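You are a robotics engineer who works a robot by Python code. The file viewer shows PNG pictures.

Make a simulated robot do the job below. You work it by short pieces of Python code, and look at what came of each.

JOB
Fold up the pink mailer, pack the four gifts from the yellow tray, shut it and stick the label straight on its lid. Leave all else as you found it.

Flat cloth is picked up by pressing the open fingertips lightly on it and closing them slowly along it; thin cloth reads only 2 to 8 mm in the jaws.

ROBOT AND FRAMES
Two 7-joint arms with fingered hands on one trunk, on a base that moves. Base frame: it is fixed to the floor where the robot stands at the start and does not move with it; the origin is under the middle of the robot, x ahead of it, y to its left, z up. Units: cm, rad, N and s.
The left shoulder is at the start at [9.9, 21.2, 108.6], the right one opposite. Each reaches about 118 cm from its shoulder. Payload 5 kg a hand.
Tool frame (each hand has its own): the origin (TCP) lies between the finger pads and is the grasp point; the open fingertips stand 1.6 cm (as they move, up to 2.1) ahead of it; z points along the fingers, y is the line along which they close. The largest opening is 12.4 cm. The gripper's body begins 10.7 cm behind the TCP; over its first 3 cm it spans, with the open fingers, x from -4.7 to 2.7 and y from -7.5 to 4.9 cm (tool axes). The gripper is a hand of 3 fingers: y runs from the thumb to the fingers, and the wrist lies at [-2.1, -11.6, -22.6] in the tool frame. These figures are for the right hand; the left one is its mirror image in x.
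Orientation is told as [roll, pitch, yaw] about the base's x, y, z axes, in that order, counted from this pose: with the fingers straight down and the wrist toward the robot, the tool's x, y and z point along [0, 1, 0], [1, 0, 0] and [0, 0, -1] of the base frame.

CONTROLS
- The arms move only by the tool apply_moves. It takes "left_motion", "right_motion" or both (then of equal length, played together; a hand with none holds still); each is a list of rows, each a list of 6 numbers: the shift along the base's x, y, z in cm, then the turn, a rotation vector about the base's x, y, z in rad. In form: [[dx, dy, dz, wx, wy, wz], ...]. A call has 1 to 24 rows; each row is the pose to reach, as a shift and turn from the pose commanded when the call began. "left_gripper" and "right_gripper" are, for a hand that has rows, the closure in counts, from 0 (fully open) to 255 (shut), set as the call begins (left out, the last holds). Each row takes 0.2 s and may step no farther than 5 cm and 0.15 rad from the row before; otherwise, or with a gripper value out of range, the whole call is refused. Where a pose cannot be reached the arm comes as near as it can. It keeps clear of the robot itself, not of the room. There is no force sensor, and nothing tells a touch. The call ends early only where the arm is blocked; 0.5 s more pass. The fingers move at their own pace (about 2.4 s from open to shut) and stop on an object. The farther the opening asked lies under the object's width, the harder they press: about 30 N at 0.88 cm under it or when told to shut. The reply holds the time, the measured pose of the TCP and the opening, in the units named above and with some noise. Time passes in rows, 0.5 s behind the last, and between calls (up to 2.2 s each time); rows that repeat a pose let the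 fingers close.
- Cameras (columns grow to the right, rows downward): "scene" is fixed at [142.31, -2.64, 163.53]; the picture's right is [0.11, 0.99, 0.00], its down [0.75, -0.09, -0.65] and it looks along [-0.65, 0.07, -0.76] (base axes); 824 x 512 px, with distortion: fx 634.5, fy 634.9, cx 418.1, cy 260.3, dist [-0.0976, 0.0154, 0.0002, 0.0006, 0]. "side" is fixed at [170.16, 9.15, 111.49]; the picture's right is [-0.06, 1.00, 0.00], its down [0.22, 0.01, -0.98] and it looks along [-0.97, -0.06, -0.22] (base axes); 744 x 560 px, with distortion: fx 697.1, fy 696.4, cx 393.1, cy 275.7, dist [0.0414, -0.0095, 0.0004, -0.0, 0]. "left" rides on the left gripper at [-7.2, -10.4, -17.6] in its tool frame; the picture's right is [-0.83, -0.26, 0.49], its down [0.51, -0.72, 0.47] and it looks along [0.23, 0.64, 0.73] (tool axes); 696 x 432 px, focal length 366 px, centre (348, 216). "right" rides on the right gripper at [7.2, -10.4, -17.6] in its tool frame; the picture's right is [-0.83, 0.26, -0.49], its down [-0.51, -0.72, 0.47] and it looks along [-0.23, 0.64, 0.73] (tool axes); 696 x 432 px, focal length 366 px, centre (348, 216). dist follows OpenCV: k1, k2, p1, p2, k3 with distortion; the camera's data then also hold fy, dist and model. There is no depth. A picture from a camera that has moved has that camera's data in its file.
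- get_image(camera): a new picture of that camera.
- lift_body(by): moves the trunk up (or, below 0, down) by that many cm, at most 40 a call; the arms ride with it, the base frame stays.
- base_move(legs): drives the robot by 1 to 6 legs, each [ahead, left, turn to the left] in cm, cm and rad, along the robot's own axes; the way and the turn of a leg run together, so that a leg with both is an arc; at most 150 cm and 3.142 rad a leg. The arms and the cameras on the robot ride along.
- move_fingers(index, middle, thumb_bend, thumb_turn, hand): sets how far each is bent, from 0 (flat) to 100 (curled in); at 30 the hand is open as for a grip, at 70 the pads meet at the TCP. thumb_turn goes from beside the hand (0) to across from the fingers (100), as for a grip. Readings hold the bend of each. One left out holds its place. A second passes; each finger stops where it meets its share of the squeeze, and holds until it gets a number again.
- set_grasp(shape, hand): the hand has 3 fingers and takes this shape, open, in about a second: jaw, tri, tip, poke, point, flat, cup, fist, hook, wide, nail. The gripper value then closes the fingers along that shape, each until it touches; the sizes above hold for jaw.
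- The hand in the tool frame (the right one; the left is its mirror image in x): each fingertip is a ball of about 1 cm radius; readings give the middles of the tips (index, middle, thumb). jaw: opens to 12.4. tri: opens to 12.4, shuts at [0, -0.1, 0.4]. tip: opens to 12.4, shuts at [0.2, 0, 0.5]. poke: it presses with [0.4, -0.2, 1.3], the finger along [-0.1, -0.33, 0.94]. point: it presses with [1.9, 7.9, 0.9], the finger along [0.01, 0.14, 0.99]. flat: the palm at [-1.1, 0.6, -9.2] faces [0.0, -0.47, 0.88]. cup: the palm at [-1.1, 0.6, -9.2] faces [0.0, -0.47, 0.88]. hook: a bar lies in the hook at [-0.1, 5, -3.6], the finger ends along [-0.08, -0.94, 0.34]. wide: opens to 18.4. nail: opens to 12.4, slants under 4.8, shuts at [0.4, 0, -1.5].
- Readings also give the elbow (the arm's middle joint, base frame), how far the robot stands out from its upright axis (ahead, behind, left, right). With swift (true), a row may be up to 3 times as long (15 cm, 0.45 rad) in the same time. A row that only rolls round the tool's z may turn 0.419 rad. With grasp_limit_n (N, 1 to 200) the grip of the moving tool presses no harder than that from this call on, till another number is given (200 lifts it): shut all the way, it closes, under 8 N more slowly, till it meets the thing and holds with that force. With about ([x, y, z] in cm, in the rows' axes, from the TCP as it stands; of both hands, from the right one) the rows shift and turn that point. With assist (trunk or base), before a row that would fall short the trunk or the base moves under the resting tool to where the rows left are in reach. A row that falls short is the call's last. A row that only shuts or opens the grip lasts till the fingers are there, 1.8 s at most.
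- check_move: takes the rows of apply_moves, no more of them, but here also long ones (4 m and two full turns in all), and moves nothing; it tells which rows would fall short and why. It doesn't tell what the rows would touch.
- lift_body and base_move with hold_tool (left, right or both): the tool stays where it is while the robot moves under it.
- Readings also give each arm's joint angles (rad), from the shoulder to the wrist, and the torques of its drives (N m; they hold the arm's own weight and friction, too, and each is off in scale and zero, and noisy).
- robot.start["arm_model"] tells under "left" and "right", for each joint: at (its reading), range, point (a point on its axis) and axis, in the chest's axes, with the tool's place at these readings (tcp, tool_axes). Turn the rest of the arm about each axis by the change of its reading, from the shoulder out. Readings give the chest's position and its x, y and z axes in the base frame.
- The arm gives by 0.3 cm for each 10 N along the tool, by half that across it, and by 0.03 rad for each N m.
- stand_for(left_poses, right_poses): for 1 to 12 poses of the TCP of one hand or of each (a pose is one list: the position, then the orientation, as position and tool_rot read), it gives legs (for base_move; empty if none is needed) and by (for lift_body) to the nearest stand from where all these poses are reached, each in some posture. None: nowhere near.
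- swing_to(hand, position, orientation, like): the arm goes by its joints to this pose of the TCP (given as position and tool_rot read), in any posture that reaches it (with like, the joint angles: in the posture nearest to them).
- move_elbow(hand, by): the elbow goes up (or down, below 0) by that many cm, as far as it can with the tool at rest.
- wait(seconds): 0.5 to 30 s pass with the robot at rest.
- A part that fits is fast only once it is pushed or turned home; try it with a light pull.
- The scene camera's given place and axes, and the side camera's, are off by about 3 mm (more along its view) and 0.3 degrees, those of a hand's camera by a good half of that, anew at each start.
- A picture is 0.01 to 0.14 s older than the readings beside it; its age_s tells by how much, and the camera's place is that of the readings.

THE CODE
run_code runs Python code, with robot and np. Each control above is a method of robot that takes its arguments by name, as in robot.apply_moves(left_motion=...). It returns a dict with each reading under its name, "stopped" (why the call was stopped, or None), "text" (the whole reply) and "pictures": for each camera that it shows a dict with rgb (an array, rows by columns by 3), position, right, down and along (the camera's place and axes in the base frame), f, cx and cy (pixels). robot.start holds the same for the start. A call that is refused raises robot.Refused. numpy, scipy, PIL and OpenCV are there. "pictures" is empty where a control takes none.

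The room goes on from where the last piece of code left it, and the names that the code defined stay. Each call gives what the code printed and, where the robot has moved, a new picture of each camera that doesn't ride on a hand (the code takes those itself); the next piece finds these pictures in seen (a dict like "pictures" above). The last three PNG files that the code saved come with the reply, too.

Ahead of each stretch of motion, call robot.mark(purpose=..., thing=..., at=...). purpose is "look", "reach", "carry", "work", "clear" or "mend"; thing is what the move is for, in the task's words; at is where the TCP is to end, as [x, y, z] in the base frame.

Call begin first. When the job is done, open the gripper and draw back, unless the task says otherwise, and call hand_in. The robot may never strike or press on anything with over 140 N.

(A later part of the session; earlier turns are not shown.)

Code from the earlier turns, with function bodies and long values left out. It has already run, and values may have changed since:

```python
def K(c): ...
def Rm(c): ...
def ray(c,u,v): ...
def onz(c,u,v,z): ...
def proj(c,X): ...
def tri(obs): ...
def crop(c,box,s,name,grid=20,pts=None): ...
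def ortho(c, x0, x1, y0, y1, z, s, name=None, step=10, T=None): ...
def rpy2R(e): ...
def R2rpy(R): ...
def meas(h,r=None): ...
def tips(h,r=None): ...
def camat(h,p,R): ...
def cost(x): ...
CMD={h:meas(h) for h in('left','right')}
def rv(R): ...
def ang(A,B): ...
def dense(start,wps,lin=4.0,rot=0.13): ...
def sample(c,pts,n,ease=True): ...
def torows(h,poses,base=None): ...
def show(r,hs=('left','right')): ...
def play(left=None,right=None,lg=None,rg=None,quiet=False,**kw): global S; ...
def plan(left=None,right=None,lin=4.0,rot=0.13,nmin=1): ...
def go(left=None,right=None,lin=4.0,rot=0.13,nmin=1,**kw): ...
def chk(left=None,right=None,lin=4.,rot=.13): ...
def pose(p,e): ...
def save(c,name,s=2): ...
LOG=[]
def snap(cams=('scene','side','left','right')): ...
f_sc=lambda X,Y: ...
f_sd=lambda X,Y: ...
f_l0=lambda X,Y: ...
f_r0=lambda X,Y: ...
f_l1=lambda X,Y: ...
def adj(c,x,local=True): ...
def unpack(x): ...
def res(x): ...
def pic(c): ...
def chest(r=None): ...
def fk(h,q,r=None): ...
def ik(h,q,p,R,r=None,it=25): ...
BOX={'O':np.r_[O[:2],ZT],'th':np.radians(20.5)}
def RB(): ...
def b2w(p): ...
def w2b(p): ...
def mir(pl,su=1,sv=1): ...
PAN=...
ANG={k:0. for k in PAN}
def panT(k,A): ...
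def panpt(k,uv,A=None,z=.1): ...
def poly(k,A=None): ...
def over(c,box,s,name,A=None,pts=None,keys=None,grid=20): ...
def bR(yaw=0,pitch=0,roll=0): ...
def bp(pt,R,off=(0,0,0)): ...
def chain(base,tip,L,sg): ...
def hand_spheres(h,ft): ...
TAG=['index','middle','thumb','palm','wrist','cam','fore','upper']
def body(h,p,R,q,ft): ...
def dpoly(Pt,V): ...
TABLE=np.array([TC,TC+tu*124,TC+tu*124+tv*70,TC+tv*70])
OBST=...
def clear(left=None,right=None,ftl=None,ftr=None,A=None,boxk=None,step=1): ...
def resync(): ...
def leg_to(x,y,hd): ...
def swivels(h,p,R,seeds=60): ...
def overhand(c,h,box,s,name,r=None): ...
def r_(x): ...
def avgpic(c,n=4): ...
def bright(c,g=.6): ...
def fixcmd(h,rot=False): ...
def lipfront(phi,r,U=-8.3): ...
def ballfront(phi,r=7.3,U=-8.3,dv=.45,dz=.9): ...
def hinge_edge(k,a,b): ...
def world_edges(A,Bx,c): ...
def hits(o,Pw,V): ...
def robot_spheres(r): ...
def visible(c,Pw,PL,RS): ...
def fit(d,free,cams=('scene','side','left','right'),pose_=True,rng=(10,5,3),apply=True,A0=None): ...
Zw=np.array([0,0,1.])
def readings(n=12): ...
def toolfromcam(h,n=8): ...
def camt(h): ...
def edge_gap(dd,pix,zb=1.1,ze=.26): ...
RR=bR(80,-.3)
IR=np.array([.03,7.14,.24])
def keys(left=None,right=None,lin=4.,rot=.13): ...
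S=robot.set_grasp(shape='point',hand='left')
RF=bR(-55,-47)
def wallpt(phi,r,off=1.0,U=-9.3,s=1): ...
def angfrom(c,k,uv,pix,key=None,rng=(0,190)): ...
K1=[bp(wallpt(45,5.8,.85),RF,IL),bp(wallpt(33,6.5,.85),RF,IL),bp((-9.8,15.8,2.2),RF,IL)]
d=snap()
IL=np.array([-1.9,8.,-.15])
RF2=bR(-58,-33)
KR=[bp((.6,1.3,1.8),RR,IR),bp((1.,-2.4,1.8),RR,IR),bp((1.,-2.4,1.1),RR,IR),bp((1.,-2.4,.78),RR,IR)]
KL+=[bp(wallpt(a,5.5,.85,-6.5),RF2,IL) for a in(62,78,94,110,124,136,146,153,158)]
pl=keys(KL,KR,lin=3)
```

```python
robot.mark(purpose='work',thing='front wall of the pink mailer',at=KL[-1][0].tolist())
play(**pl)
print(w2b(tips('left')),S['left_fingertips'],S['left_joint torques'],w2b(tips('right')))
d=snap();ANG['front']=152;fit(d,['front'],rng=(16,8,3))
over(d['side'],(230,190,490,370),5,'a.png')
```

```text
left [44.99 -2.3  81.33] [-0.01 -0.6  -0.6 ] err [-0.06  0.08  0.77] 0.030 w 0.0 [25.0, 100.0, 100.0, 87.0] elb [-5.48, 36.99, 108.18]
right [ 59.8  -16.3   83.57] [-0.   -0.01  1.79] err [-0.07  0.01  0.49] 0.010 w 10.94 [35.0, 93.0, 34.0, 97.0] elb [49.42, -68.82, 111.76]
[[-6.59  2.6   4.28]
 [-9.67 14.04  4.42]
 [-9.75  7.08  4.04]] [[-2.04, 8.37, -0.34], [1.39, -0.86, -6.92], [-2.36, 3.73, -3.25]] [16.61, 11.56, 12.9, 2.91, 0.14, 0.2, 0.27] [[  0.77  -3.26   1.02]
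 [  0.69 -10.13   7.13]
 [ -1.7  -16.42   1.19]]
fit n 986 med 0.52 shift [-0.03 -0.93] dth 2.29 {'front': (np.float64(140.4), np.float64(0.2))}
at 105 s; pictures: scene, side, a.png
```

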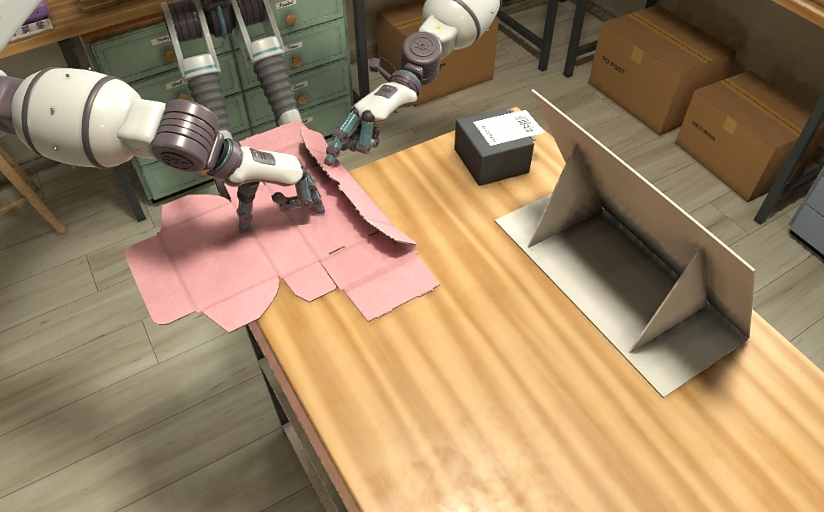

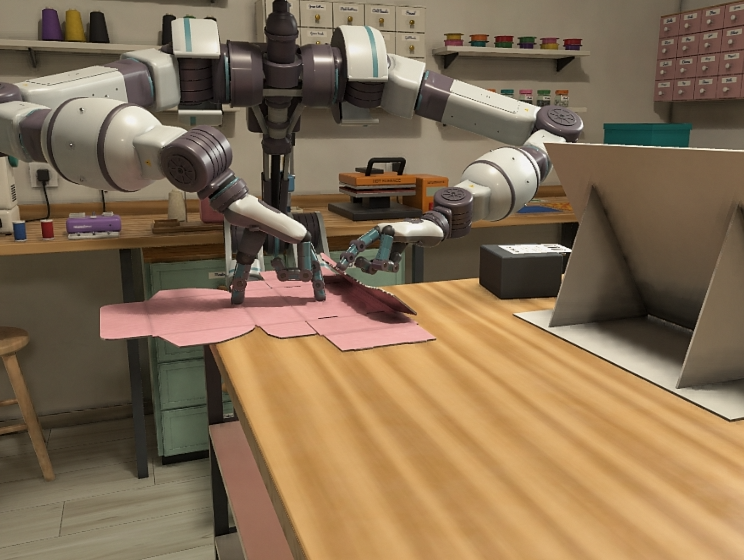

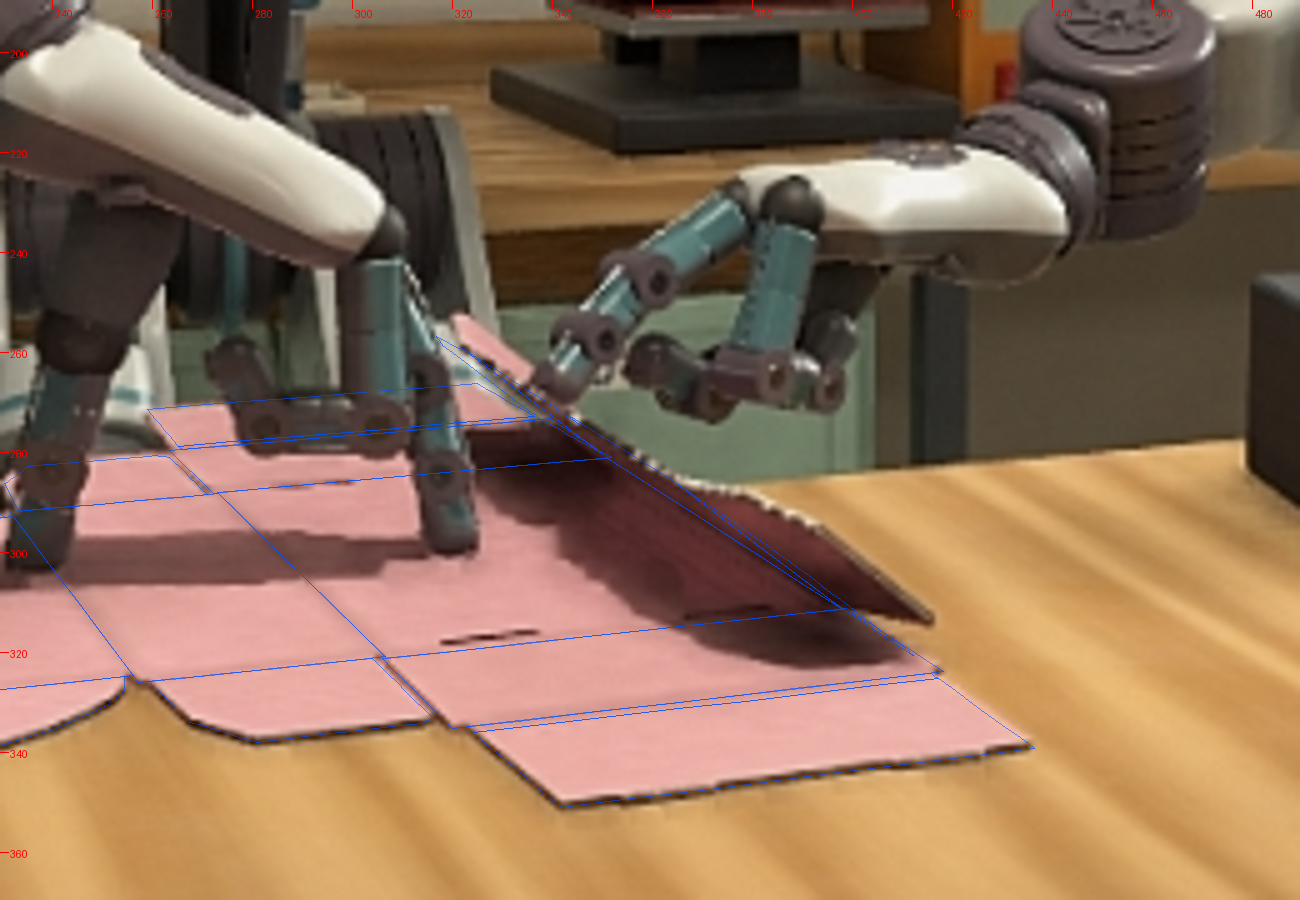

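```python
fit(LOG[-1],['front','efF','efN'],rng=(16,8,3),A0={**ANG,'efF':-12,'efN':-12})
Uw=RB()[:,0];Vw=RB()[:,1]
K1=[bp(wallpt(a,5.7,.85,-6.5),RF2,IL) for a in(140,124,106,88,72,58)]
robot.mark(purpose='clear',thing='front wall of the pink mailer',at=K1[-1][0].tolist())
play(**keys(K1))
print(w2b(tips('left')),S['left_fingertips'],S['left_joint torques'],w2b(tips('right')))
d=snap()
ANG.update(front=75,efF=0,efN=0);fit(d,['front','efF','efN'],rng=(16,8,3))
over(d['side'],(230,190,490,370),5,'a.png')
```

```text
fit n 972 med 0.47 shift [-0.07 -0.01] dth 0.08 {'front': (np.float64(139.4), np.float64(0.2)), 'efF': (np.float64(-9.2), np.float64(0.4)), 'efN': (np.float64(-10.3), np.float64(0.3))}
left [41.59  4.24 82.33] [ 0.   -0.58 -0.61] err [-0.05  0.14  0.23] 0.002 w 11.9 [29.0, 100.0, 100.0, 87.0] elb [-10.99, 37.91, 111.83]
[[-6.65 11.46  4.5 ]
 [-9.12 22.58  5.56]
 [-9.5  15.64  4.99]] [[-1.95, 7.69, -0.09], [1.39, -0.86, -6.92], [-2.36, 3.73, -3.25]] [18.75, 17.39, 17.34, 3.46, 0.5, 0.44, 0.61] [[  0.86  -2.38   1.04]
 [  0.49  -9.34   7.12]
 [ -2.25 -15.09   1.19]]
fit n 1033 med 0.30 shift [ 0.02 -0.05] dth 0.24 {'front': (np.float64(71.8), np.float64(0.4)), 'efF': (np.float64(0.2), np.float64(0.5)), 'efN': (np.float64(-1.1), np.float64(0.6))}
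at 107 s; pictures: scene, side, a.png
```

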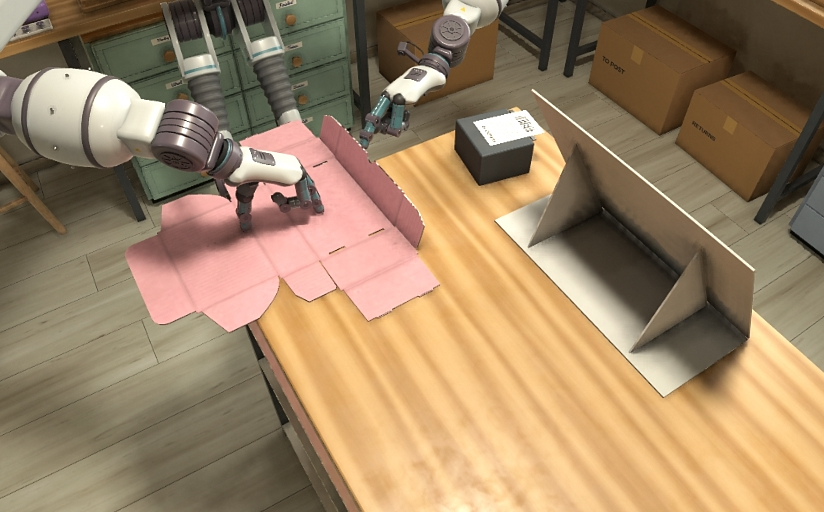

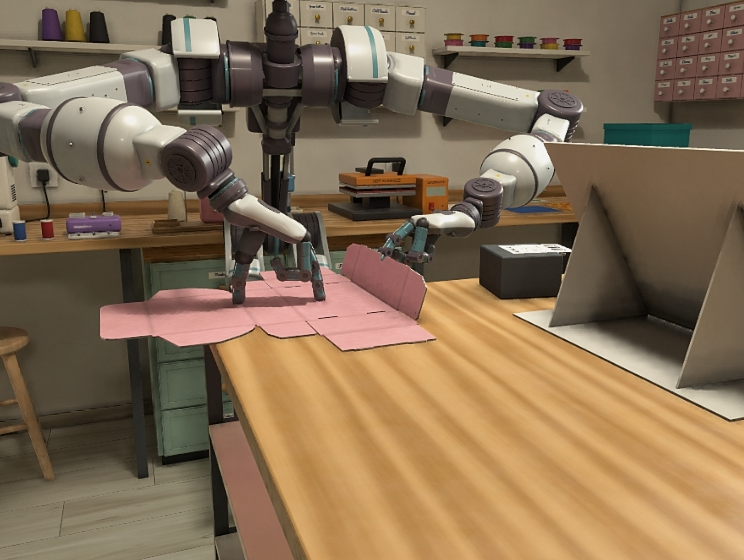

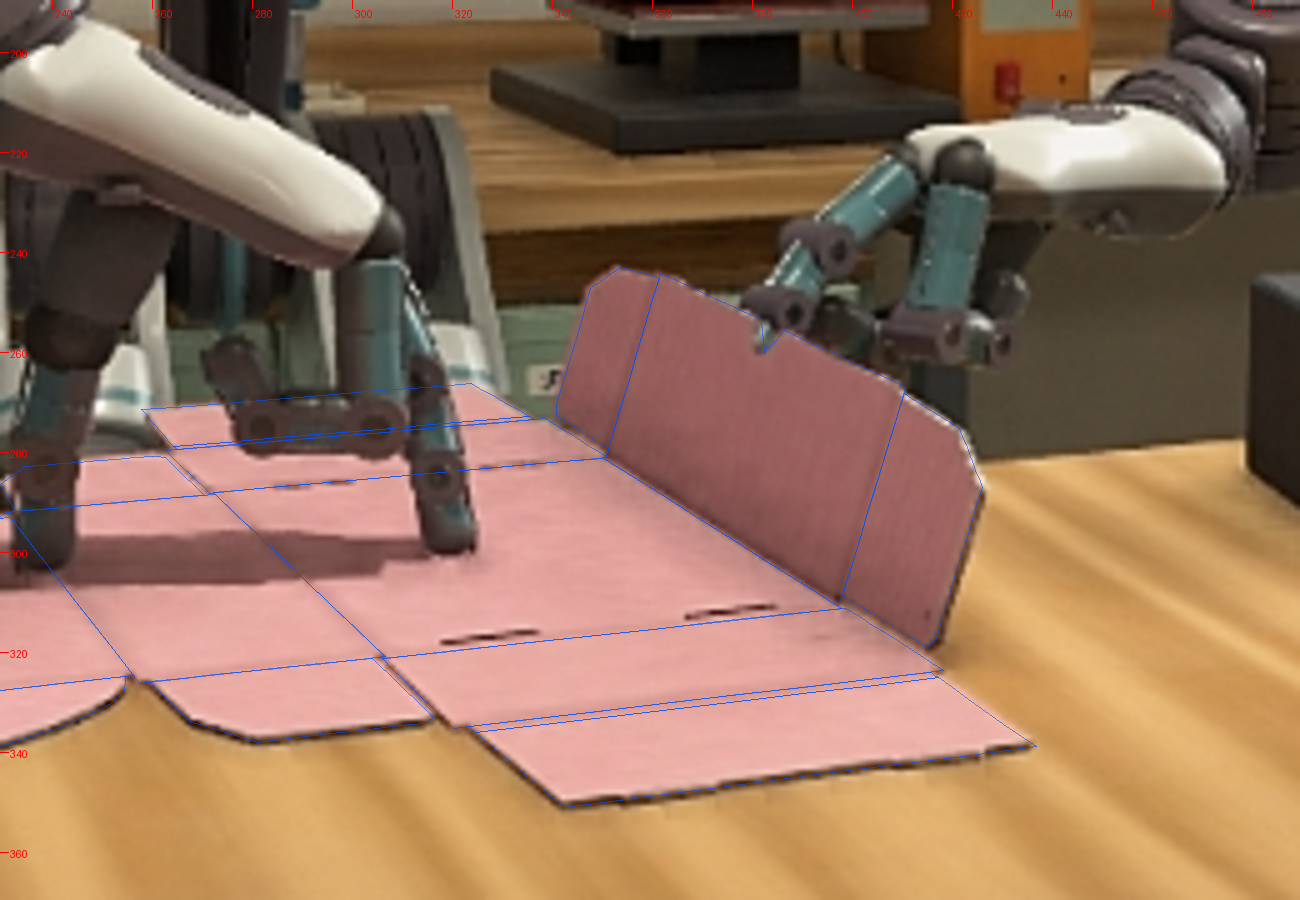

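```python
IL=np.array([-1.95,8.1,-.2]);fixcmd('left')
KL=[bp(wallpt(a,r,.85,-5.5),bR(-60,p),IL) for a,r,p in((66,5.7,-32),(82,5.7,-30),(98,5.7,-28),(112,5.7,-25),(126,5.7,-22),(138,5.7,-19),(149,5.7,-16),(158,5.7,-14),(166,5.7,-13),(172,5.7,-13))]
pl=keys(KL,lin=3);clear(**pl)
robot.mark(purpose='work',thing='front wall of the pink mailer',at=KL[-1][0].tolist())
play(**pl)
print(w2b(tips('left')),S['left_fingertips'],S['left_joint torques'],w2b(tips('right')))
d=snap();ANG.update(front=155,efF=-15,efN=-15);fit(d,['front','efF','efN'],rng=(16,8,3))
over(d['side'],(230,190,490,370),5,'a.png')
```

```text
left q [ 2.28  0.91 -2.36  2.19  0.21 -0.32  1.3 ] elbow [  9.65  35.88 126.01]
{'l:table': (0.5, 'index', 9), 'L-R': (5.6, 'index', 'index', 9)}
left [45.26 -2.79 83.02] [-0.01 -0.29 -0.59] err [-0.31  0.41  1.2 ] 0.068 w 0.0 [23.0, 100.0, 100.0, 87.0] elb [6.6, 36.92, 123.45]
[[-5.57  2.07  3.77]
 [-7.99 13.31  7.28]
 [-8.55  6.71  5.13]] [[-2.07, 8.61, -0.36], [1.39, -0.86, -6.92], [-2.36, 3.73, -3.25]] [17.95, -7.85, 10.87, -2.95, 0.34, -0.89, 0.14] [[  0.46  -2.86   0.85]
 [  0.2   -9.24   7.09]
 [ -2.61 -15.32   1.1 ]]
fit n 937 med 0.42 shift [ 0.18 -1.56] dth 3.51 {'front': (np.float64(145.0), np.float64(0.2)), 'efF': (np.float64(-22.0), np.float64(0.5)), 'efN': (np.float64(-23.0), np.float64(0.3))}
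at 110 s; pictures: scene, side, a.png
```

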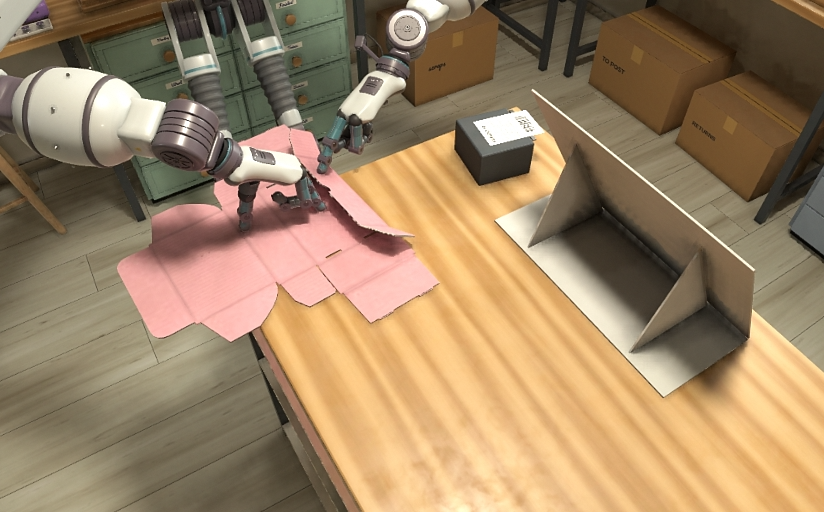

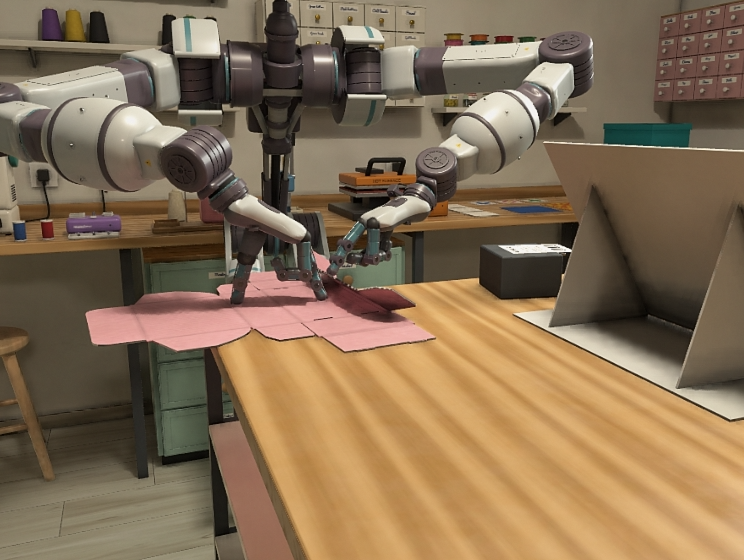

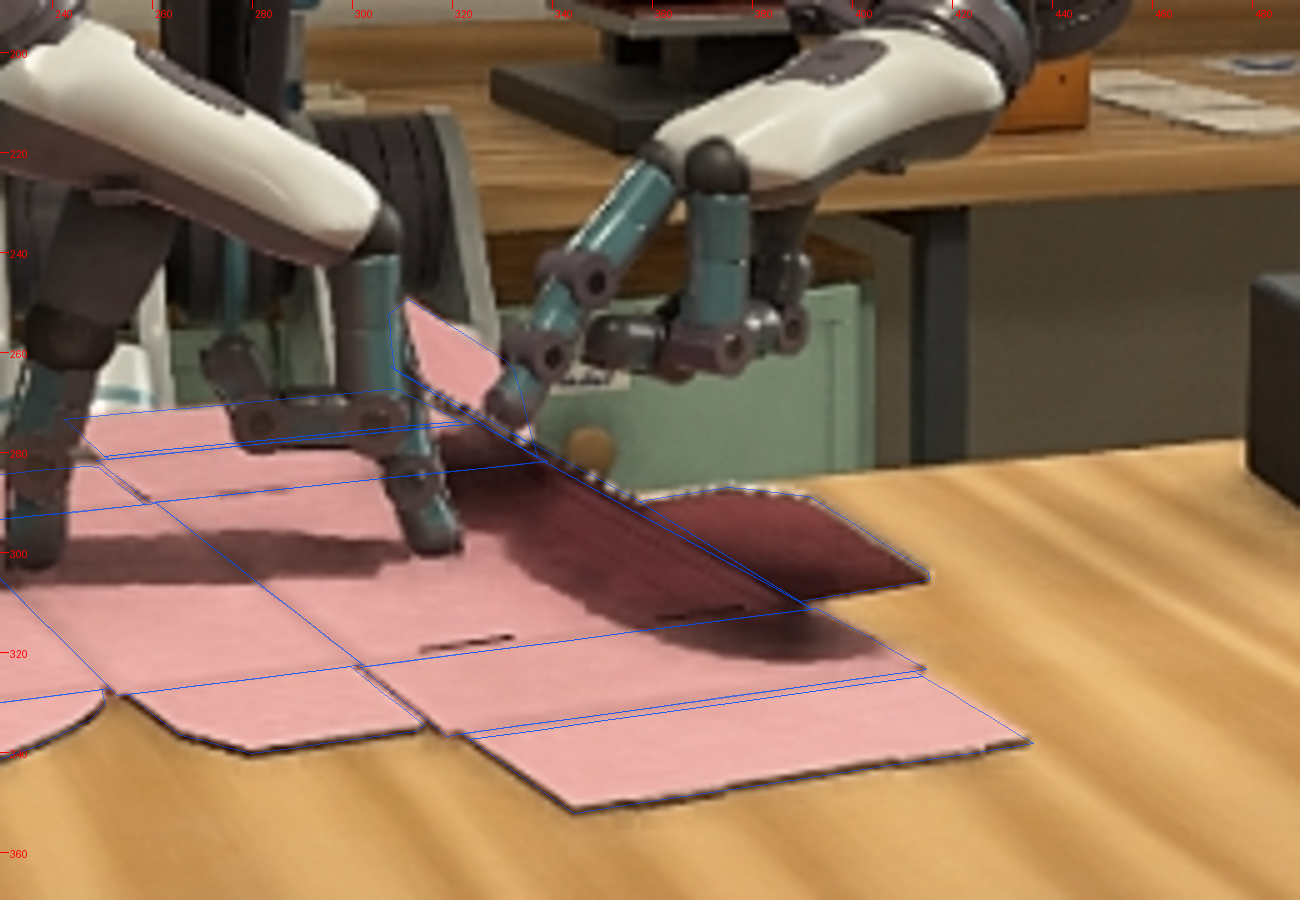

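```python
KL=[bp(wallpt(a,r,.85,-5.5),bR(-60,p),IL) for a,r,p in((150,5.7,-16),(132,5.7,-20),(114,5.7,-22),(96,5.7,-22),(80,5.7,-22),(64,5.9,-22))]
robot.mark(purpose='clear',thing='front wall of the pink mailer',at=KL[-1][0].tolist())
play(**keys(KL))
print(w2b(tips('left')),S['left_fingertips'],S['left_joint angles'],w2b(tips('right')))
d=snap()
ANG.update(front=77,efF=0,efN=0);fit(d,['front','efF','efN'],rng=(16,8,3))
print(np.degrees(BOX['th']),w2b(TABLE))
over(d['scene'],(100,80,500,380),3,'a.png')
```

```text
left [41.95  2.16 83.91] [ 0.   -0.38 -0.53] err [-0.15 -0.14  0.  ] 0.003 w 11.91 [28.0, 100.0, 100.0, 87.0] elb [-3.37, 39.2, 120.91]
[[-5.88 10.98  4.65]
 [-8.2  21.73  7.91]
 [-8.65 14.98  6.21]] [[-1.96, 7.65, 0.01], [1.39, -0.86, -6.92], [-2.36, 3.73, -3.25]] [2.108, 1.206, -2.182, 2.253, 0.106, -0.237, 1.206] [[  0.77  -0.29   0.93]
 [ -0.27  -7.73   6.95]
 [ -3.48 -13.69   1.09]]
fit n 1044 med 0.29 shift [-0.   -0.17] dth -0.04 {'front': (np.float64(76.9), np.float64(0.3)), 'efF': (np.float64(-6.8), np.float64(0.6)), 'efN': (np.float64(-5.4), np.float64(0.5))}
29.457599205807252 [[ -8.39 -18.71   0.  ]
 [115.19 -28.99   0.  ]
 [120.99  40.77   0.  ]
 [ -2.58  51.05   0.  ]]
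at 112 s; pictures: scene, side, a.png
```

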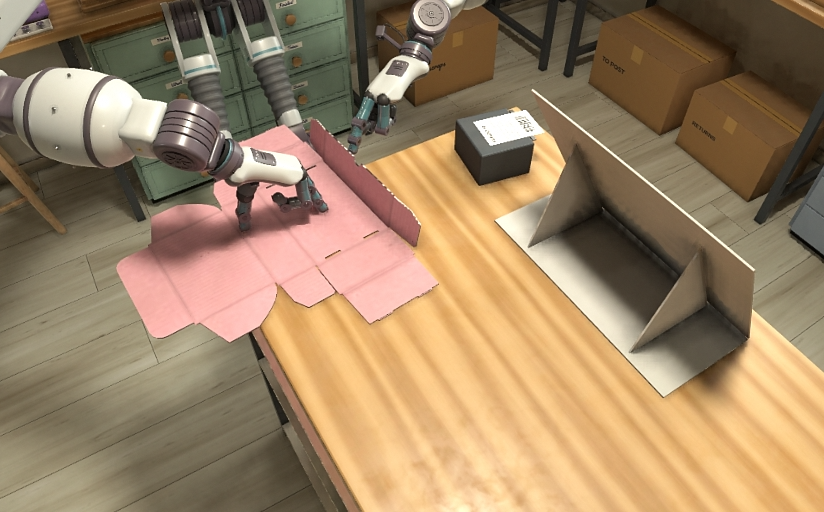

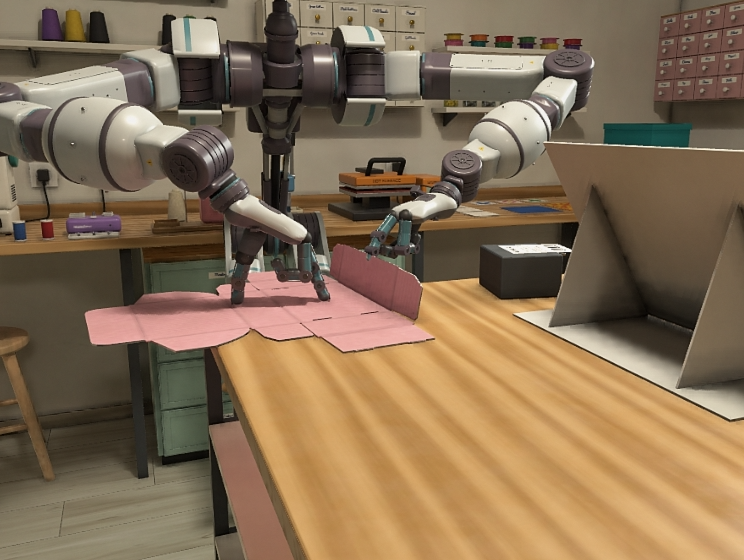

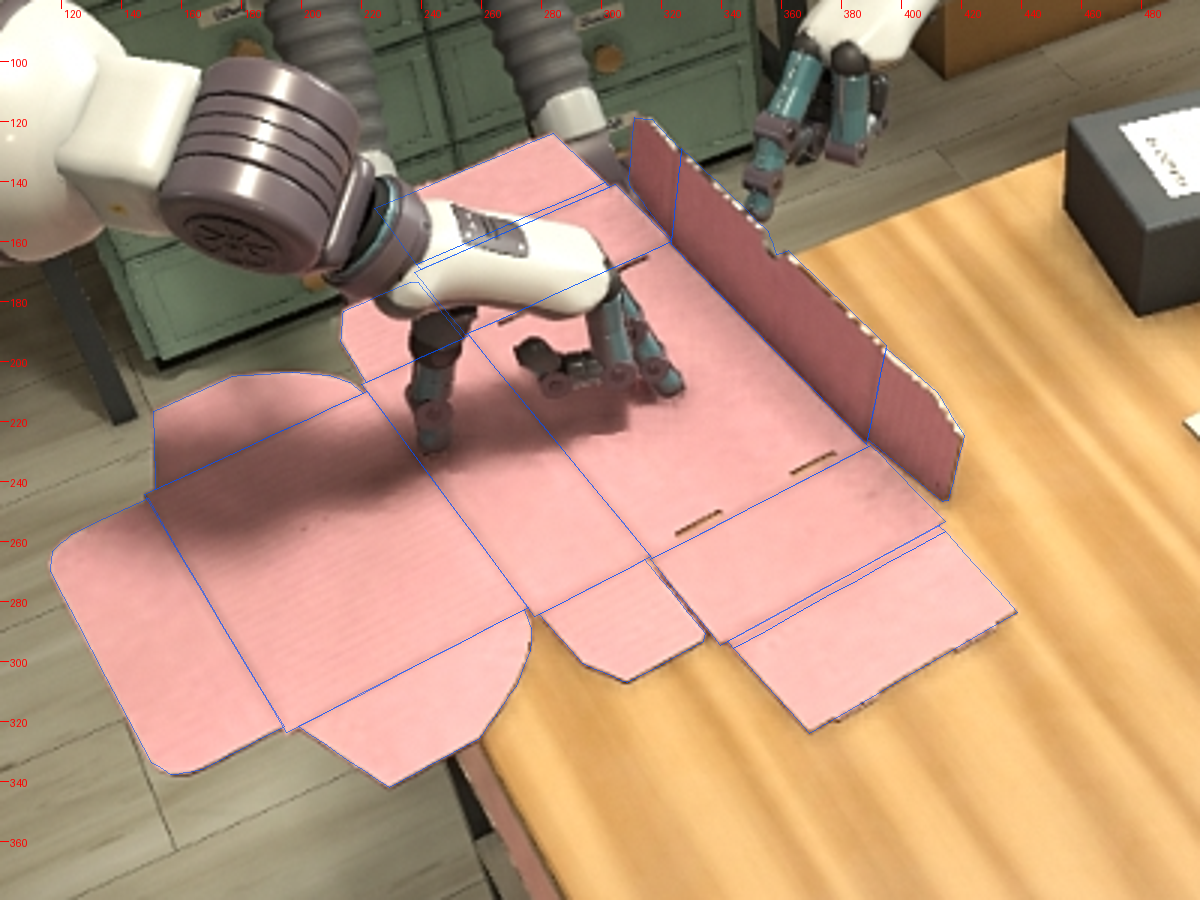

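```python
def dpoly(Pt,V):
    n=np.zeros(3)
    for a,b in zip(V,np.roll(V,-1,0)): n+=np.cross(a,b)
    n/=np.linalg.norm(n);h=(Pt-V[0])@n;de=np.full(len(Pt),1e9);wn=np.zeros(len(Pt));Q=Pt-h[:,None]*n
    for a,b in zip(V,np.roll(V,-1,0)):
        e=b-a;t=np.clip((Pt-a)@e/(e@e),0,1);de=np.minimum(de,np.linalg.norm(Pt-a-t[:,None]*e,axis=1))
        wn+=np.arctan2(np.cross(a-Q,b-Q)@n,((a-Q)*(b-Q)).sum(1))
    return np.where(np.abs(wn)>3,np.abs(h),de)
Uw=RB()[:,0];Vw=RB()[:,1]
fixcmd('left');fixcmd('right')
JAWL=[[-.9,7.03,.4],[1.64,7.11,.51],[.03,-7.12,.17]];PTL=[[-1.95,8.2,-.25],[1.39,-.86,-6.92],[-2.36,3.73,-3.25]]
mx=lambda f:(np.array(f)*[-1,1,1]).tolist()
WR=[(CMD['right'][0]+Zw*4-Vw,CMD['right'][1]),bp((-14,-17,9),bR(62,-25)),bp((-27,-25,2),bR(48,-65))]
WL=[(CMD['left'][0]+Zw*5+Vw*1.5,bR(-66,-15)),bp((-2.5,11.5,12.5),bR(-82,-2))]
pl=plan(WL,WR);clear(**pl,ftl=PTL,boxk=list(PAN));chk(WL,WR)
```

```text
left q [ 2.54  0.81 -2.3   2.02  2.02 -0.46 -0.44] elbow [ 11.45  33.11 135.86]
right q [-0.16  0.87  0.22  1.96  2.86 -0.94 -2.04] elbow [  4.79 -88.65  95.75]
{'l:table': (5.3, 'index', 0), 'l:base': (6.2, 'index', 0), 'l:front': (1.2, 'index', 0), 'l:efN': (4.8, 'index', 0), 'r:table': (3.8, 'index', 0), 'r:base': (3.7, 'index', 0), 'r:back': (3.7, 'thumb', 0), 'r:lid': (3.7, 'thumb', 0), 'r:ebN': (5.7, 'thumb', 2), 'r:dustN': (3.5, 'thumb', 5), 'L-R': (11.7, 'index', 'index', 0)}
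11 rows: every row is in reach
left fingertips at the last pose, as now bent (base frame): [[53.2, -8.4, 94.8], [50.5, 0.7, 101.5], [50.4, -5.3, 97.9]]
right fingertips at the last pose, as now bent (base frame): [[47.2, -41.7, 90.1], [46.6, -50.4, 85.8], [45.8, -47.7, 77.4]]
at 114 s; pictures: scene, side
```

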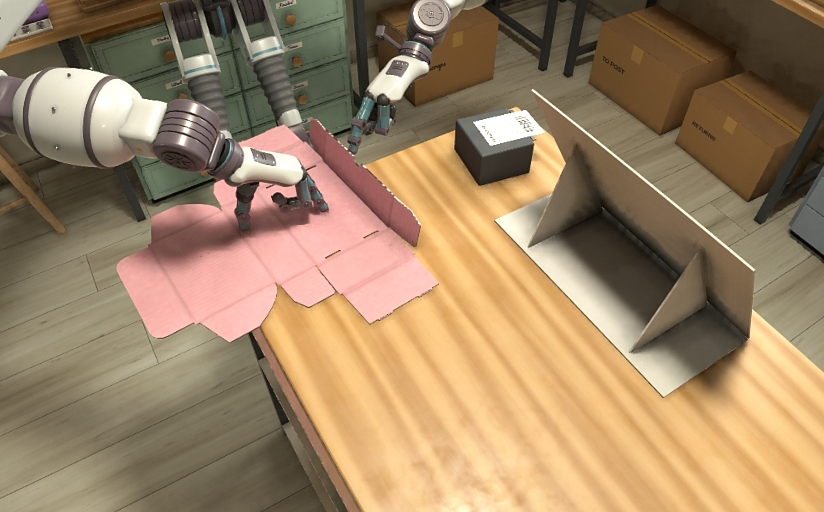

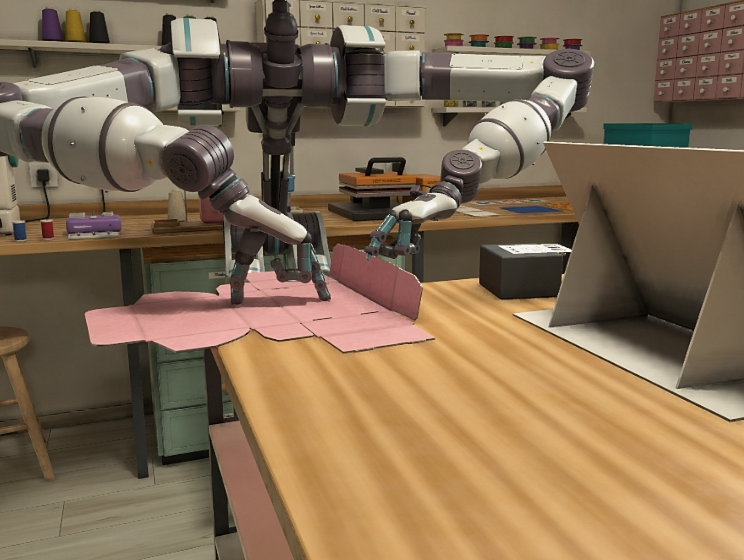

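```python
WR=[(CMD['right'][0]+Zw*4-Vw,CMD['right'][1]),bp((-14,-16,9),bR(48,-20)),bp((-28,-22,3),bR(30,-55))]
robot.mark(purpose='reach',thing='back wall of the pink mailer',at=WR[-1][0].tolist())
pl=plan(WL,WR,lin=3.6);clear(**pl,ftl=PTL,boxk=list(PAN))
play(**pl);print(S['left_joint angles'],S['right_joint angles'])
S=robot.set_grasp(shape='jaw',hand='left')
S=robot.set_grasp(shape='point',hand='right');print(S['right_fingertips'],S['left_fingertips'])
d=snap();fit(d,['front'],rng=(6,3))
```

```text
left q [ 2.54  0.81 -2.3   2.02  2.02 -0.46 -0.44] elbow [ 11.45  33.11 135.86]
right q [-0.25  0.52  0.41  2.26  2.23 -0.64 -1.56] elbow [ -8.42 -80.76  89.97]
{'l:table': (5.3, 'index', 0), 'l:base': (6.2, 'index', 0), 'l:front': (1.2, 'index', 0), 'l:efN': (4.8, 'index', 0), 'r:table': (3.4, 'index', 0), 'r:base': (3.3, 'index', 0), 'r:back': (3.3, 'thumb', 0), 'r:lid': (3.4, 'thumb', 0), 'r:ebN': (5.3, 'thumb', 2), 'r:dustN': (4.5, 'thumb', 2), 'L-R': (11.6, 'index', 'index', 0)}
left [50.04 -1.08 94.65] [-0.   -0.04 -0.92] err [0.19 0.09 0.05] 0.003 w 11.91 [28.0, 100.0, 100.0, 87.0] elb [10.46, 34.88, 131.72]
right [ 44.1  -42.73  84.75] [-0.   -0.96  1.04] err [-0.02  0.15 -0.35] 0.004 w 11.95 [32.0, 93.0, 30.0, 97.0] elb [-10.74, -68.02, 81.81]
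[2.423, 0.876, -2.131, 2.019, 1.894, -0.562, -0.356] [-0.094, 0.216, 0.534, 2.26, 1.929, -0.951, -1.339]
[[1.82, 7.93, -0.1], [-1.44, -0.87, -6.62], [2.41, 3.99, -3.26]] [[-0.77, 6.75, 0.57], [1.56, 7.21, 0.46], [-0.02, -7.16, 0.24]]
fit n 1488 med 0.46 shift [0.01 0.02] dth 0.01 {'front': (np.float64(77.4), np.float64(0.2))}
at 122 s; pictures: scene, side
```

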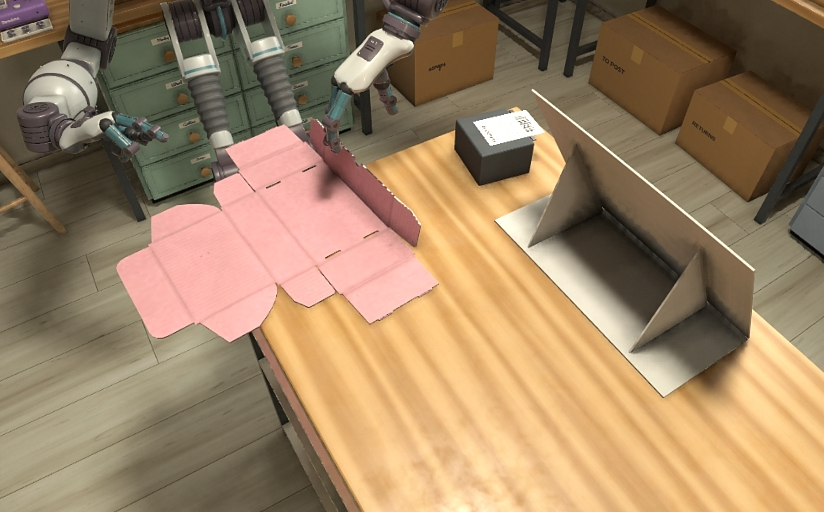

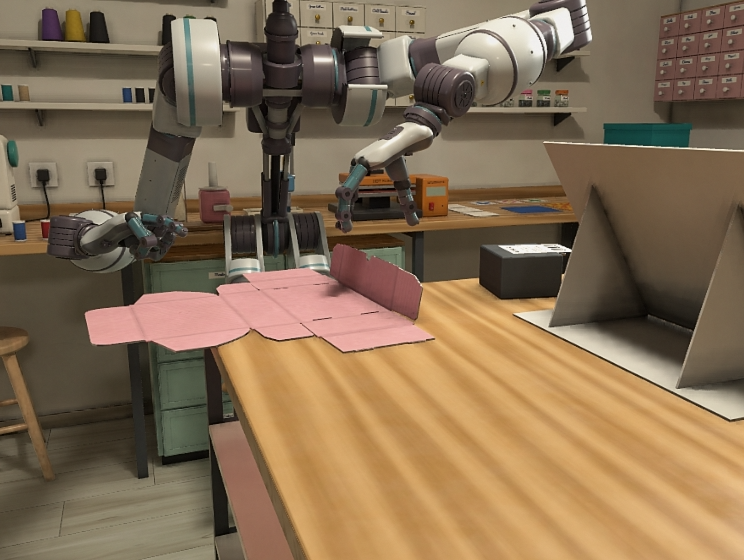

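```python
fixcmd('left');fixcmd('right')
IRp=np.array([1.85,7.95,-.1]);ILj=np.array([-.85,6.95,.48])
RLp=bR(-82,.6,7)
KL=[bp((-2.5,3.3,4),RLp,ILj),bp((-2.5,3.3,1.5),RLp,ILj),bp((-2.5,3.3,.62),RLp,ILj)]
def backk(a,U,yaw,pt,r=6.):
    return bp(wallpt(a,r,.9,U,-1),bR(yaw,pt),IRp)
KR=[bp((-21.5,-19.5,-.5),bR(26,-72),IRp),bp((-19,-17.5,-3.),bR(24,-80),IRp),bp((-9.9,-13.4,-2.2),bR(24,-80),IRp)]
KR2=[backk(*z) for z in((0,-9.9,24,-80),(10,-9.9,24,-80),(22,-9.9,26,-78),(36,-9.7,30,-70),(50,-9.2,35,-60),(64,-8.2,40,-50),(78,-7.2,46,-42),(92,-6.2,52,-35))]
KR3=[backk(*z) for z in((104,-5.5,56,-30),(116,-5,58,-26),(127,-5,60,-23),(136,-5,60,-20),(144,-5,60,-18))]
pl=keys(KL,KR,lin=3.5);clear(**pl,boxk=list(PAN))
def clear_seq(h,poses,As,ft=None,keys_=None):
    q=np.array(S[h+'_joint angles']);hs=hand_spheres(h,ft or S[h+'_fingertips']);prev=CMD[h]
    for (p_,R_),A in zip(poses,As):
        for pp in sample(*dense(prev,[(p_,R_)]),4): q,e=ik(h,q,*pp)
        prev=(p_,R_);b=body(h,p_,R_,q,hs);o={}
        ob=dict(OBST);ob.update({k:[b2w(poly(k,{**ANG,**A}))] for k in keys_ or PAN})
        for k,Vs in ob.items():
            dd=np.min([dpoly(b[:,:3],V) for V in Vs],0)-b[:,3];j=dd.argmin()
            if dd[j]<1.5: o[k]='%.1f %s%d'%(dd[j],TAG[int(b[j,4])],j)
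        print(A,q.round(1),'MISS' if e>.01 else '',o)
clear_seq('right',KR+KR2+KR3,[{}]*3+[dict(back=a) for a in(0,10,22,36,50,64,78,92,104,116,127,136,142)])
chk(right=KR+KR2+KR3)
```

```text
left q [ 2.35  0.75 -2.3   2.03  1.34 -0.37  0.06] elbow [ 16.09  32.32 130.02]
right q [ 0.31 -0.11  0.4   1.64  2.15 -1.14 -2.  ] elbow [  0.57 -46.88  74.58]
{'l:table': (-0.5, 'index', 8), 'l:base': (-0.6, 'index', 8), 'l:front': (2.5, 'index', 8), 'l:efN': (6.7, 'palm', 8), 'l:outN': (7.9, 'index', 8), 'r:table': (0.9, 'index', 8), 'r:base': (5.5, 'index', 8), 'r:back': (1.2, 'index', 8), 'r:lid': (1.4, 'index', 8), 'r:ebN': (1.1, 'index', 8), 'r:outN': (5.5, 'index', 8), 'r:dustN': (1.3, 'index', 8), 'L-R': (16.7, 'index', 'index', 8)}
{} [ 0.1  0.   0.5  1.8  2.2 -1.2 -1.8]  {}
{} [ 0.2 -0.1  0.5  1.7  2.2 -1.2 -2. ]  {}
{} [ 0.3 -0.1  0.4  1.6  2.2 -1.1 -2. ]  {'table': '0.9 index14', 'back': '1.2 index9', 'lid': '1.4 index11', 'ebN': '1.1 index9', 'dustN': '1.3 index9'}
{'back': 0} [ 0.3 -0.1  0.4  1.7  2.1 -1.1 -2. ]  {'table': '0.9 index14', 'back': '-0.2 index11', 'lid': '0.2 index12', 'ebN': '-0.3 index9', 'dustN': '0.1 index8'}
{'back': 10} [ 0.3 -0.1  0.4  1.7  2.1 -1.1 -1.9]  {'table': '0.9 index14', 'back': '-0.1 index11', 'lid': '0.3 index12', 'ebN': '-0.1 index9', 'dustN': '0.2 index9'}
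{'back': 22} [ 0.3 -0.1  0.4  1.7  2.1 -1.1 -1.9]  {'table': '1.4 index14', 'back': '-0.1 index14', 'lid': '0.3 index12', 'ebN': '-0.0 index11', 'dustN': '0.3 index9'}
{'back': 36} [ 0.3  0.   0.3  1.9  2.  -1.  -1.7]  {'back': '-0.1 index14', 'lid': '0.2 index11', 'ebN': '0.1 index9', 'dustN': '0.2 index9'}
{'back': 50} [ 0.3  0.2  0.2  2.   1.8 -0.9 -1.4]  {'back': '-0.1 index14', 'lid': '0.2 index11', 'ebN': '0.4 index9', 'dustN': '0.2 index9'}
{'back': 64} [ 0.3  0.3  0.2  2.   1.7 -0.9 -1.2]  {'back': '-0.1 index14', 'lid': '0.3 index11', 'ebN': '1.3 index8', 'dustN': '0.7 index8'}
{'back': 78} [ 0.4  0.5  0.1  2.   1.6 -1.  -1. ]  {'back': '-0.1 index14', 'lid': '0.4 index12'}
{'back': 92} [ 0.5  0.5  0.   2.   1.5 -1.1 -0.9]  {'back': '-0.1 index14', 'lid': '0.6 index13'}
{'back': 104} [ 0.6  0.6 -0.1  2.   1.5 -1.2 -0.8]  {'back': '-0.1 index14', 'lid': '0.7 index13'}
{'back': 116} [ 0.7  0.6 -0.1  2.   1.4 -1.2 -0.8]  {'back': '-0.1 index14', 'lid': '0.7 index14'}
{'back': 127} [ 0.7  0.6 -0.2  2.   1.4 -1.2 -0.8]  {'back': '-0.1 index14', 'lid': '0.7 index14'}
{'back': 136} [ 0.7  0.6 -0.2  2.   1.4 -1.3 -0.7]  {'back': '-0.1 index14', 'lid': '0.7 index14'}
{'back': 142} [ 0.8  0.6 -0.2  2.   1.3 -1.3 -0.7]  {'back': '-0.3 index14', 'lid': '0.6 index14'}
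18 rows: every row is in reach
right fingertips at the last pose, as now bent (base frame): [[55.0, -15.1, 86.3], [58.1, -25.5, 89.8], [54.4, -19.8, 88.1]]
at 122 s; pictures: scene, side
```

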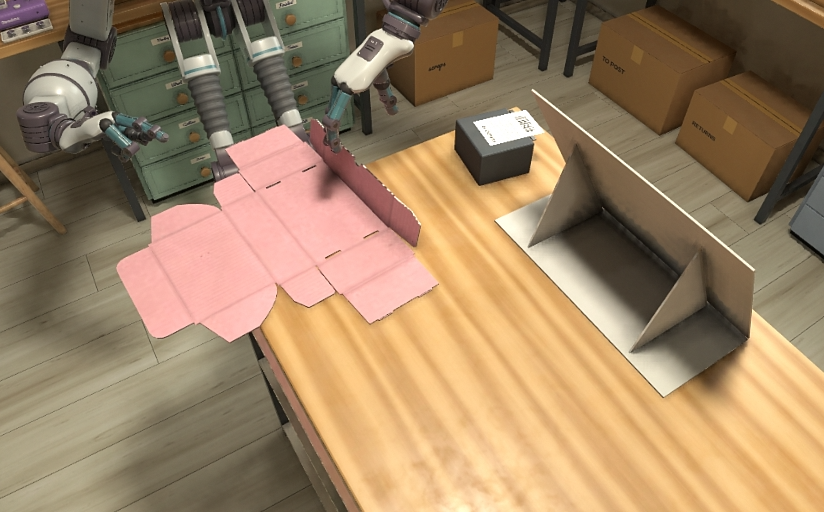

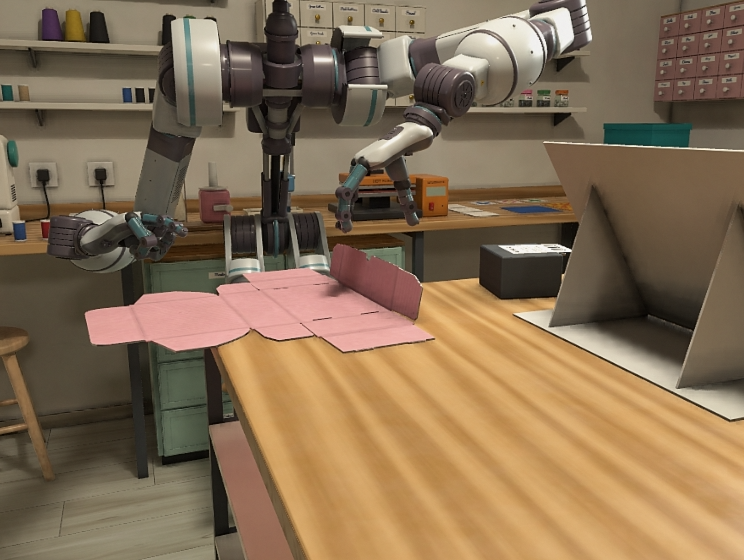

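```python
robot.mark(purpose='reach',thing='back wall of the pink mailer',at=KR[-1][0].tolist())
play(**pl);print(w2b(tips('left')),S['left_fingertips'],w2b(tips('right'))[0],S['right_joint angles'])
ok=not S['stopped'] and np.linalg.norm(w2b(tips('right'))[0]-[-9.9,-13.4,-2.2])<.7
if ok:
    robot.mark(purpose='work',thing='back wall of the pink mailer',at=KR2[-1][0].tolist())
    play(**keys(right=KR2,lin=3.5))
    print(w2b(tips('left')),w2b(tips('right'))[0],S['right_fingertips'],S['right_joint angles'])
d=snap();ANG.update(back=88);fit(d,['back','lid','front'],rng=(20,10,4))
over(d['side'],(150,60,490,370),3.5,'a.png')
```

```text
left [50.6  -2.2  83.62] [ 0.13 -0.01 -0.92] err [0.33 0.1  0.25] 0.017 w 12.18 [30.0, 30.0, 30.0, 97.0] elb [13.93, 34.04, 125.84]
right [ 56.51 -28.82  71.95] [-0.02 -1.4   0.96] err [ 0.14 -0.22 -0.1 ] 0.006 w 11.9 [29.0, 100.0, 100.0, 87.0] elb [1.1, -52.68, 74.61]
[[-2.11  2.95  1.1 ]
 [ 0.21  3.4   1.23]
 [-3.33 17.42  1.34]] [[-0.82, 7.22, 0.36], [1.53, 7.1, 0.53], [0.03, -7.28, 0.14]] [ -9.89 -13.6   -2.55] [0.278, 0.017, 0.267, 1.63, 2.32, -1.04, -2.094]
right [ 57.35 -27.06  83.5 ] [-0.01 -0.62  1.42] err [ 0.22 -0.38 -0.09] 0.011 w 11.9 [31.0, 100.0, 100.0, 87.0] elb [24.94, -80.91, 91.39]
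[[-2.04  3.04  2.36]
 [ 0.23  2.53  2.79]
 [-3.31 17.06  2.07]] [-6.38 -8.93  5.48] [[1.75, 7.27, 0.17], [-1.43, -0.87, -6.92], [2.36, 3.68, -3.31]] [0.579, 0.894, -0.286, 1.997, 1.785, -0.707, -0.956]
fit n 620 med 0.92 shift [0.06 0.08] dth 1.19 {'back': (np.float64(84.3), np.float64(0.3)), 'lid': (np.float64(8.0), np.float64(0.5)), 'front': (np.float64(65.7), np.float64(0.3))}
at 128 s; pictures: scene, side, a.png
```

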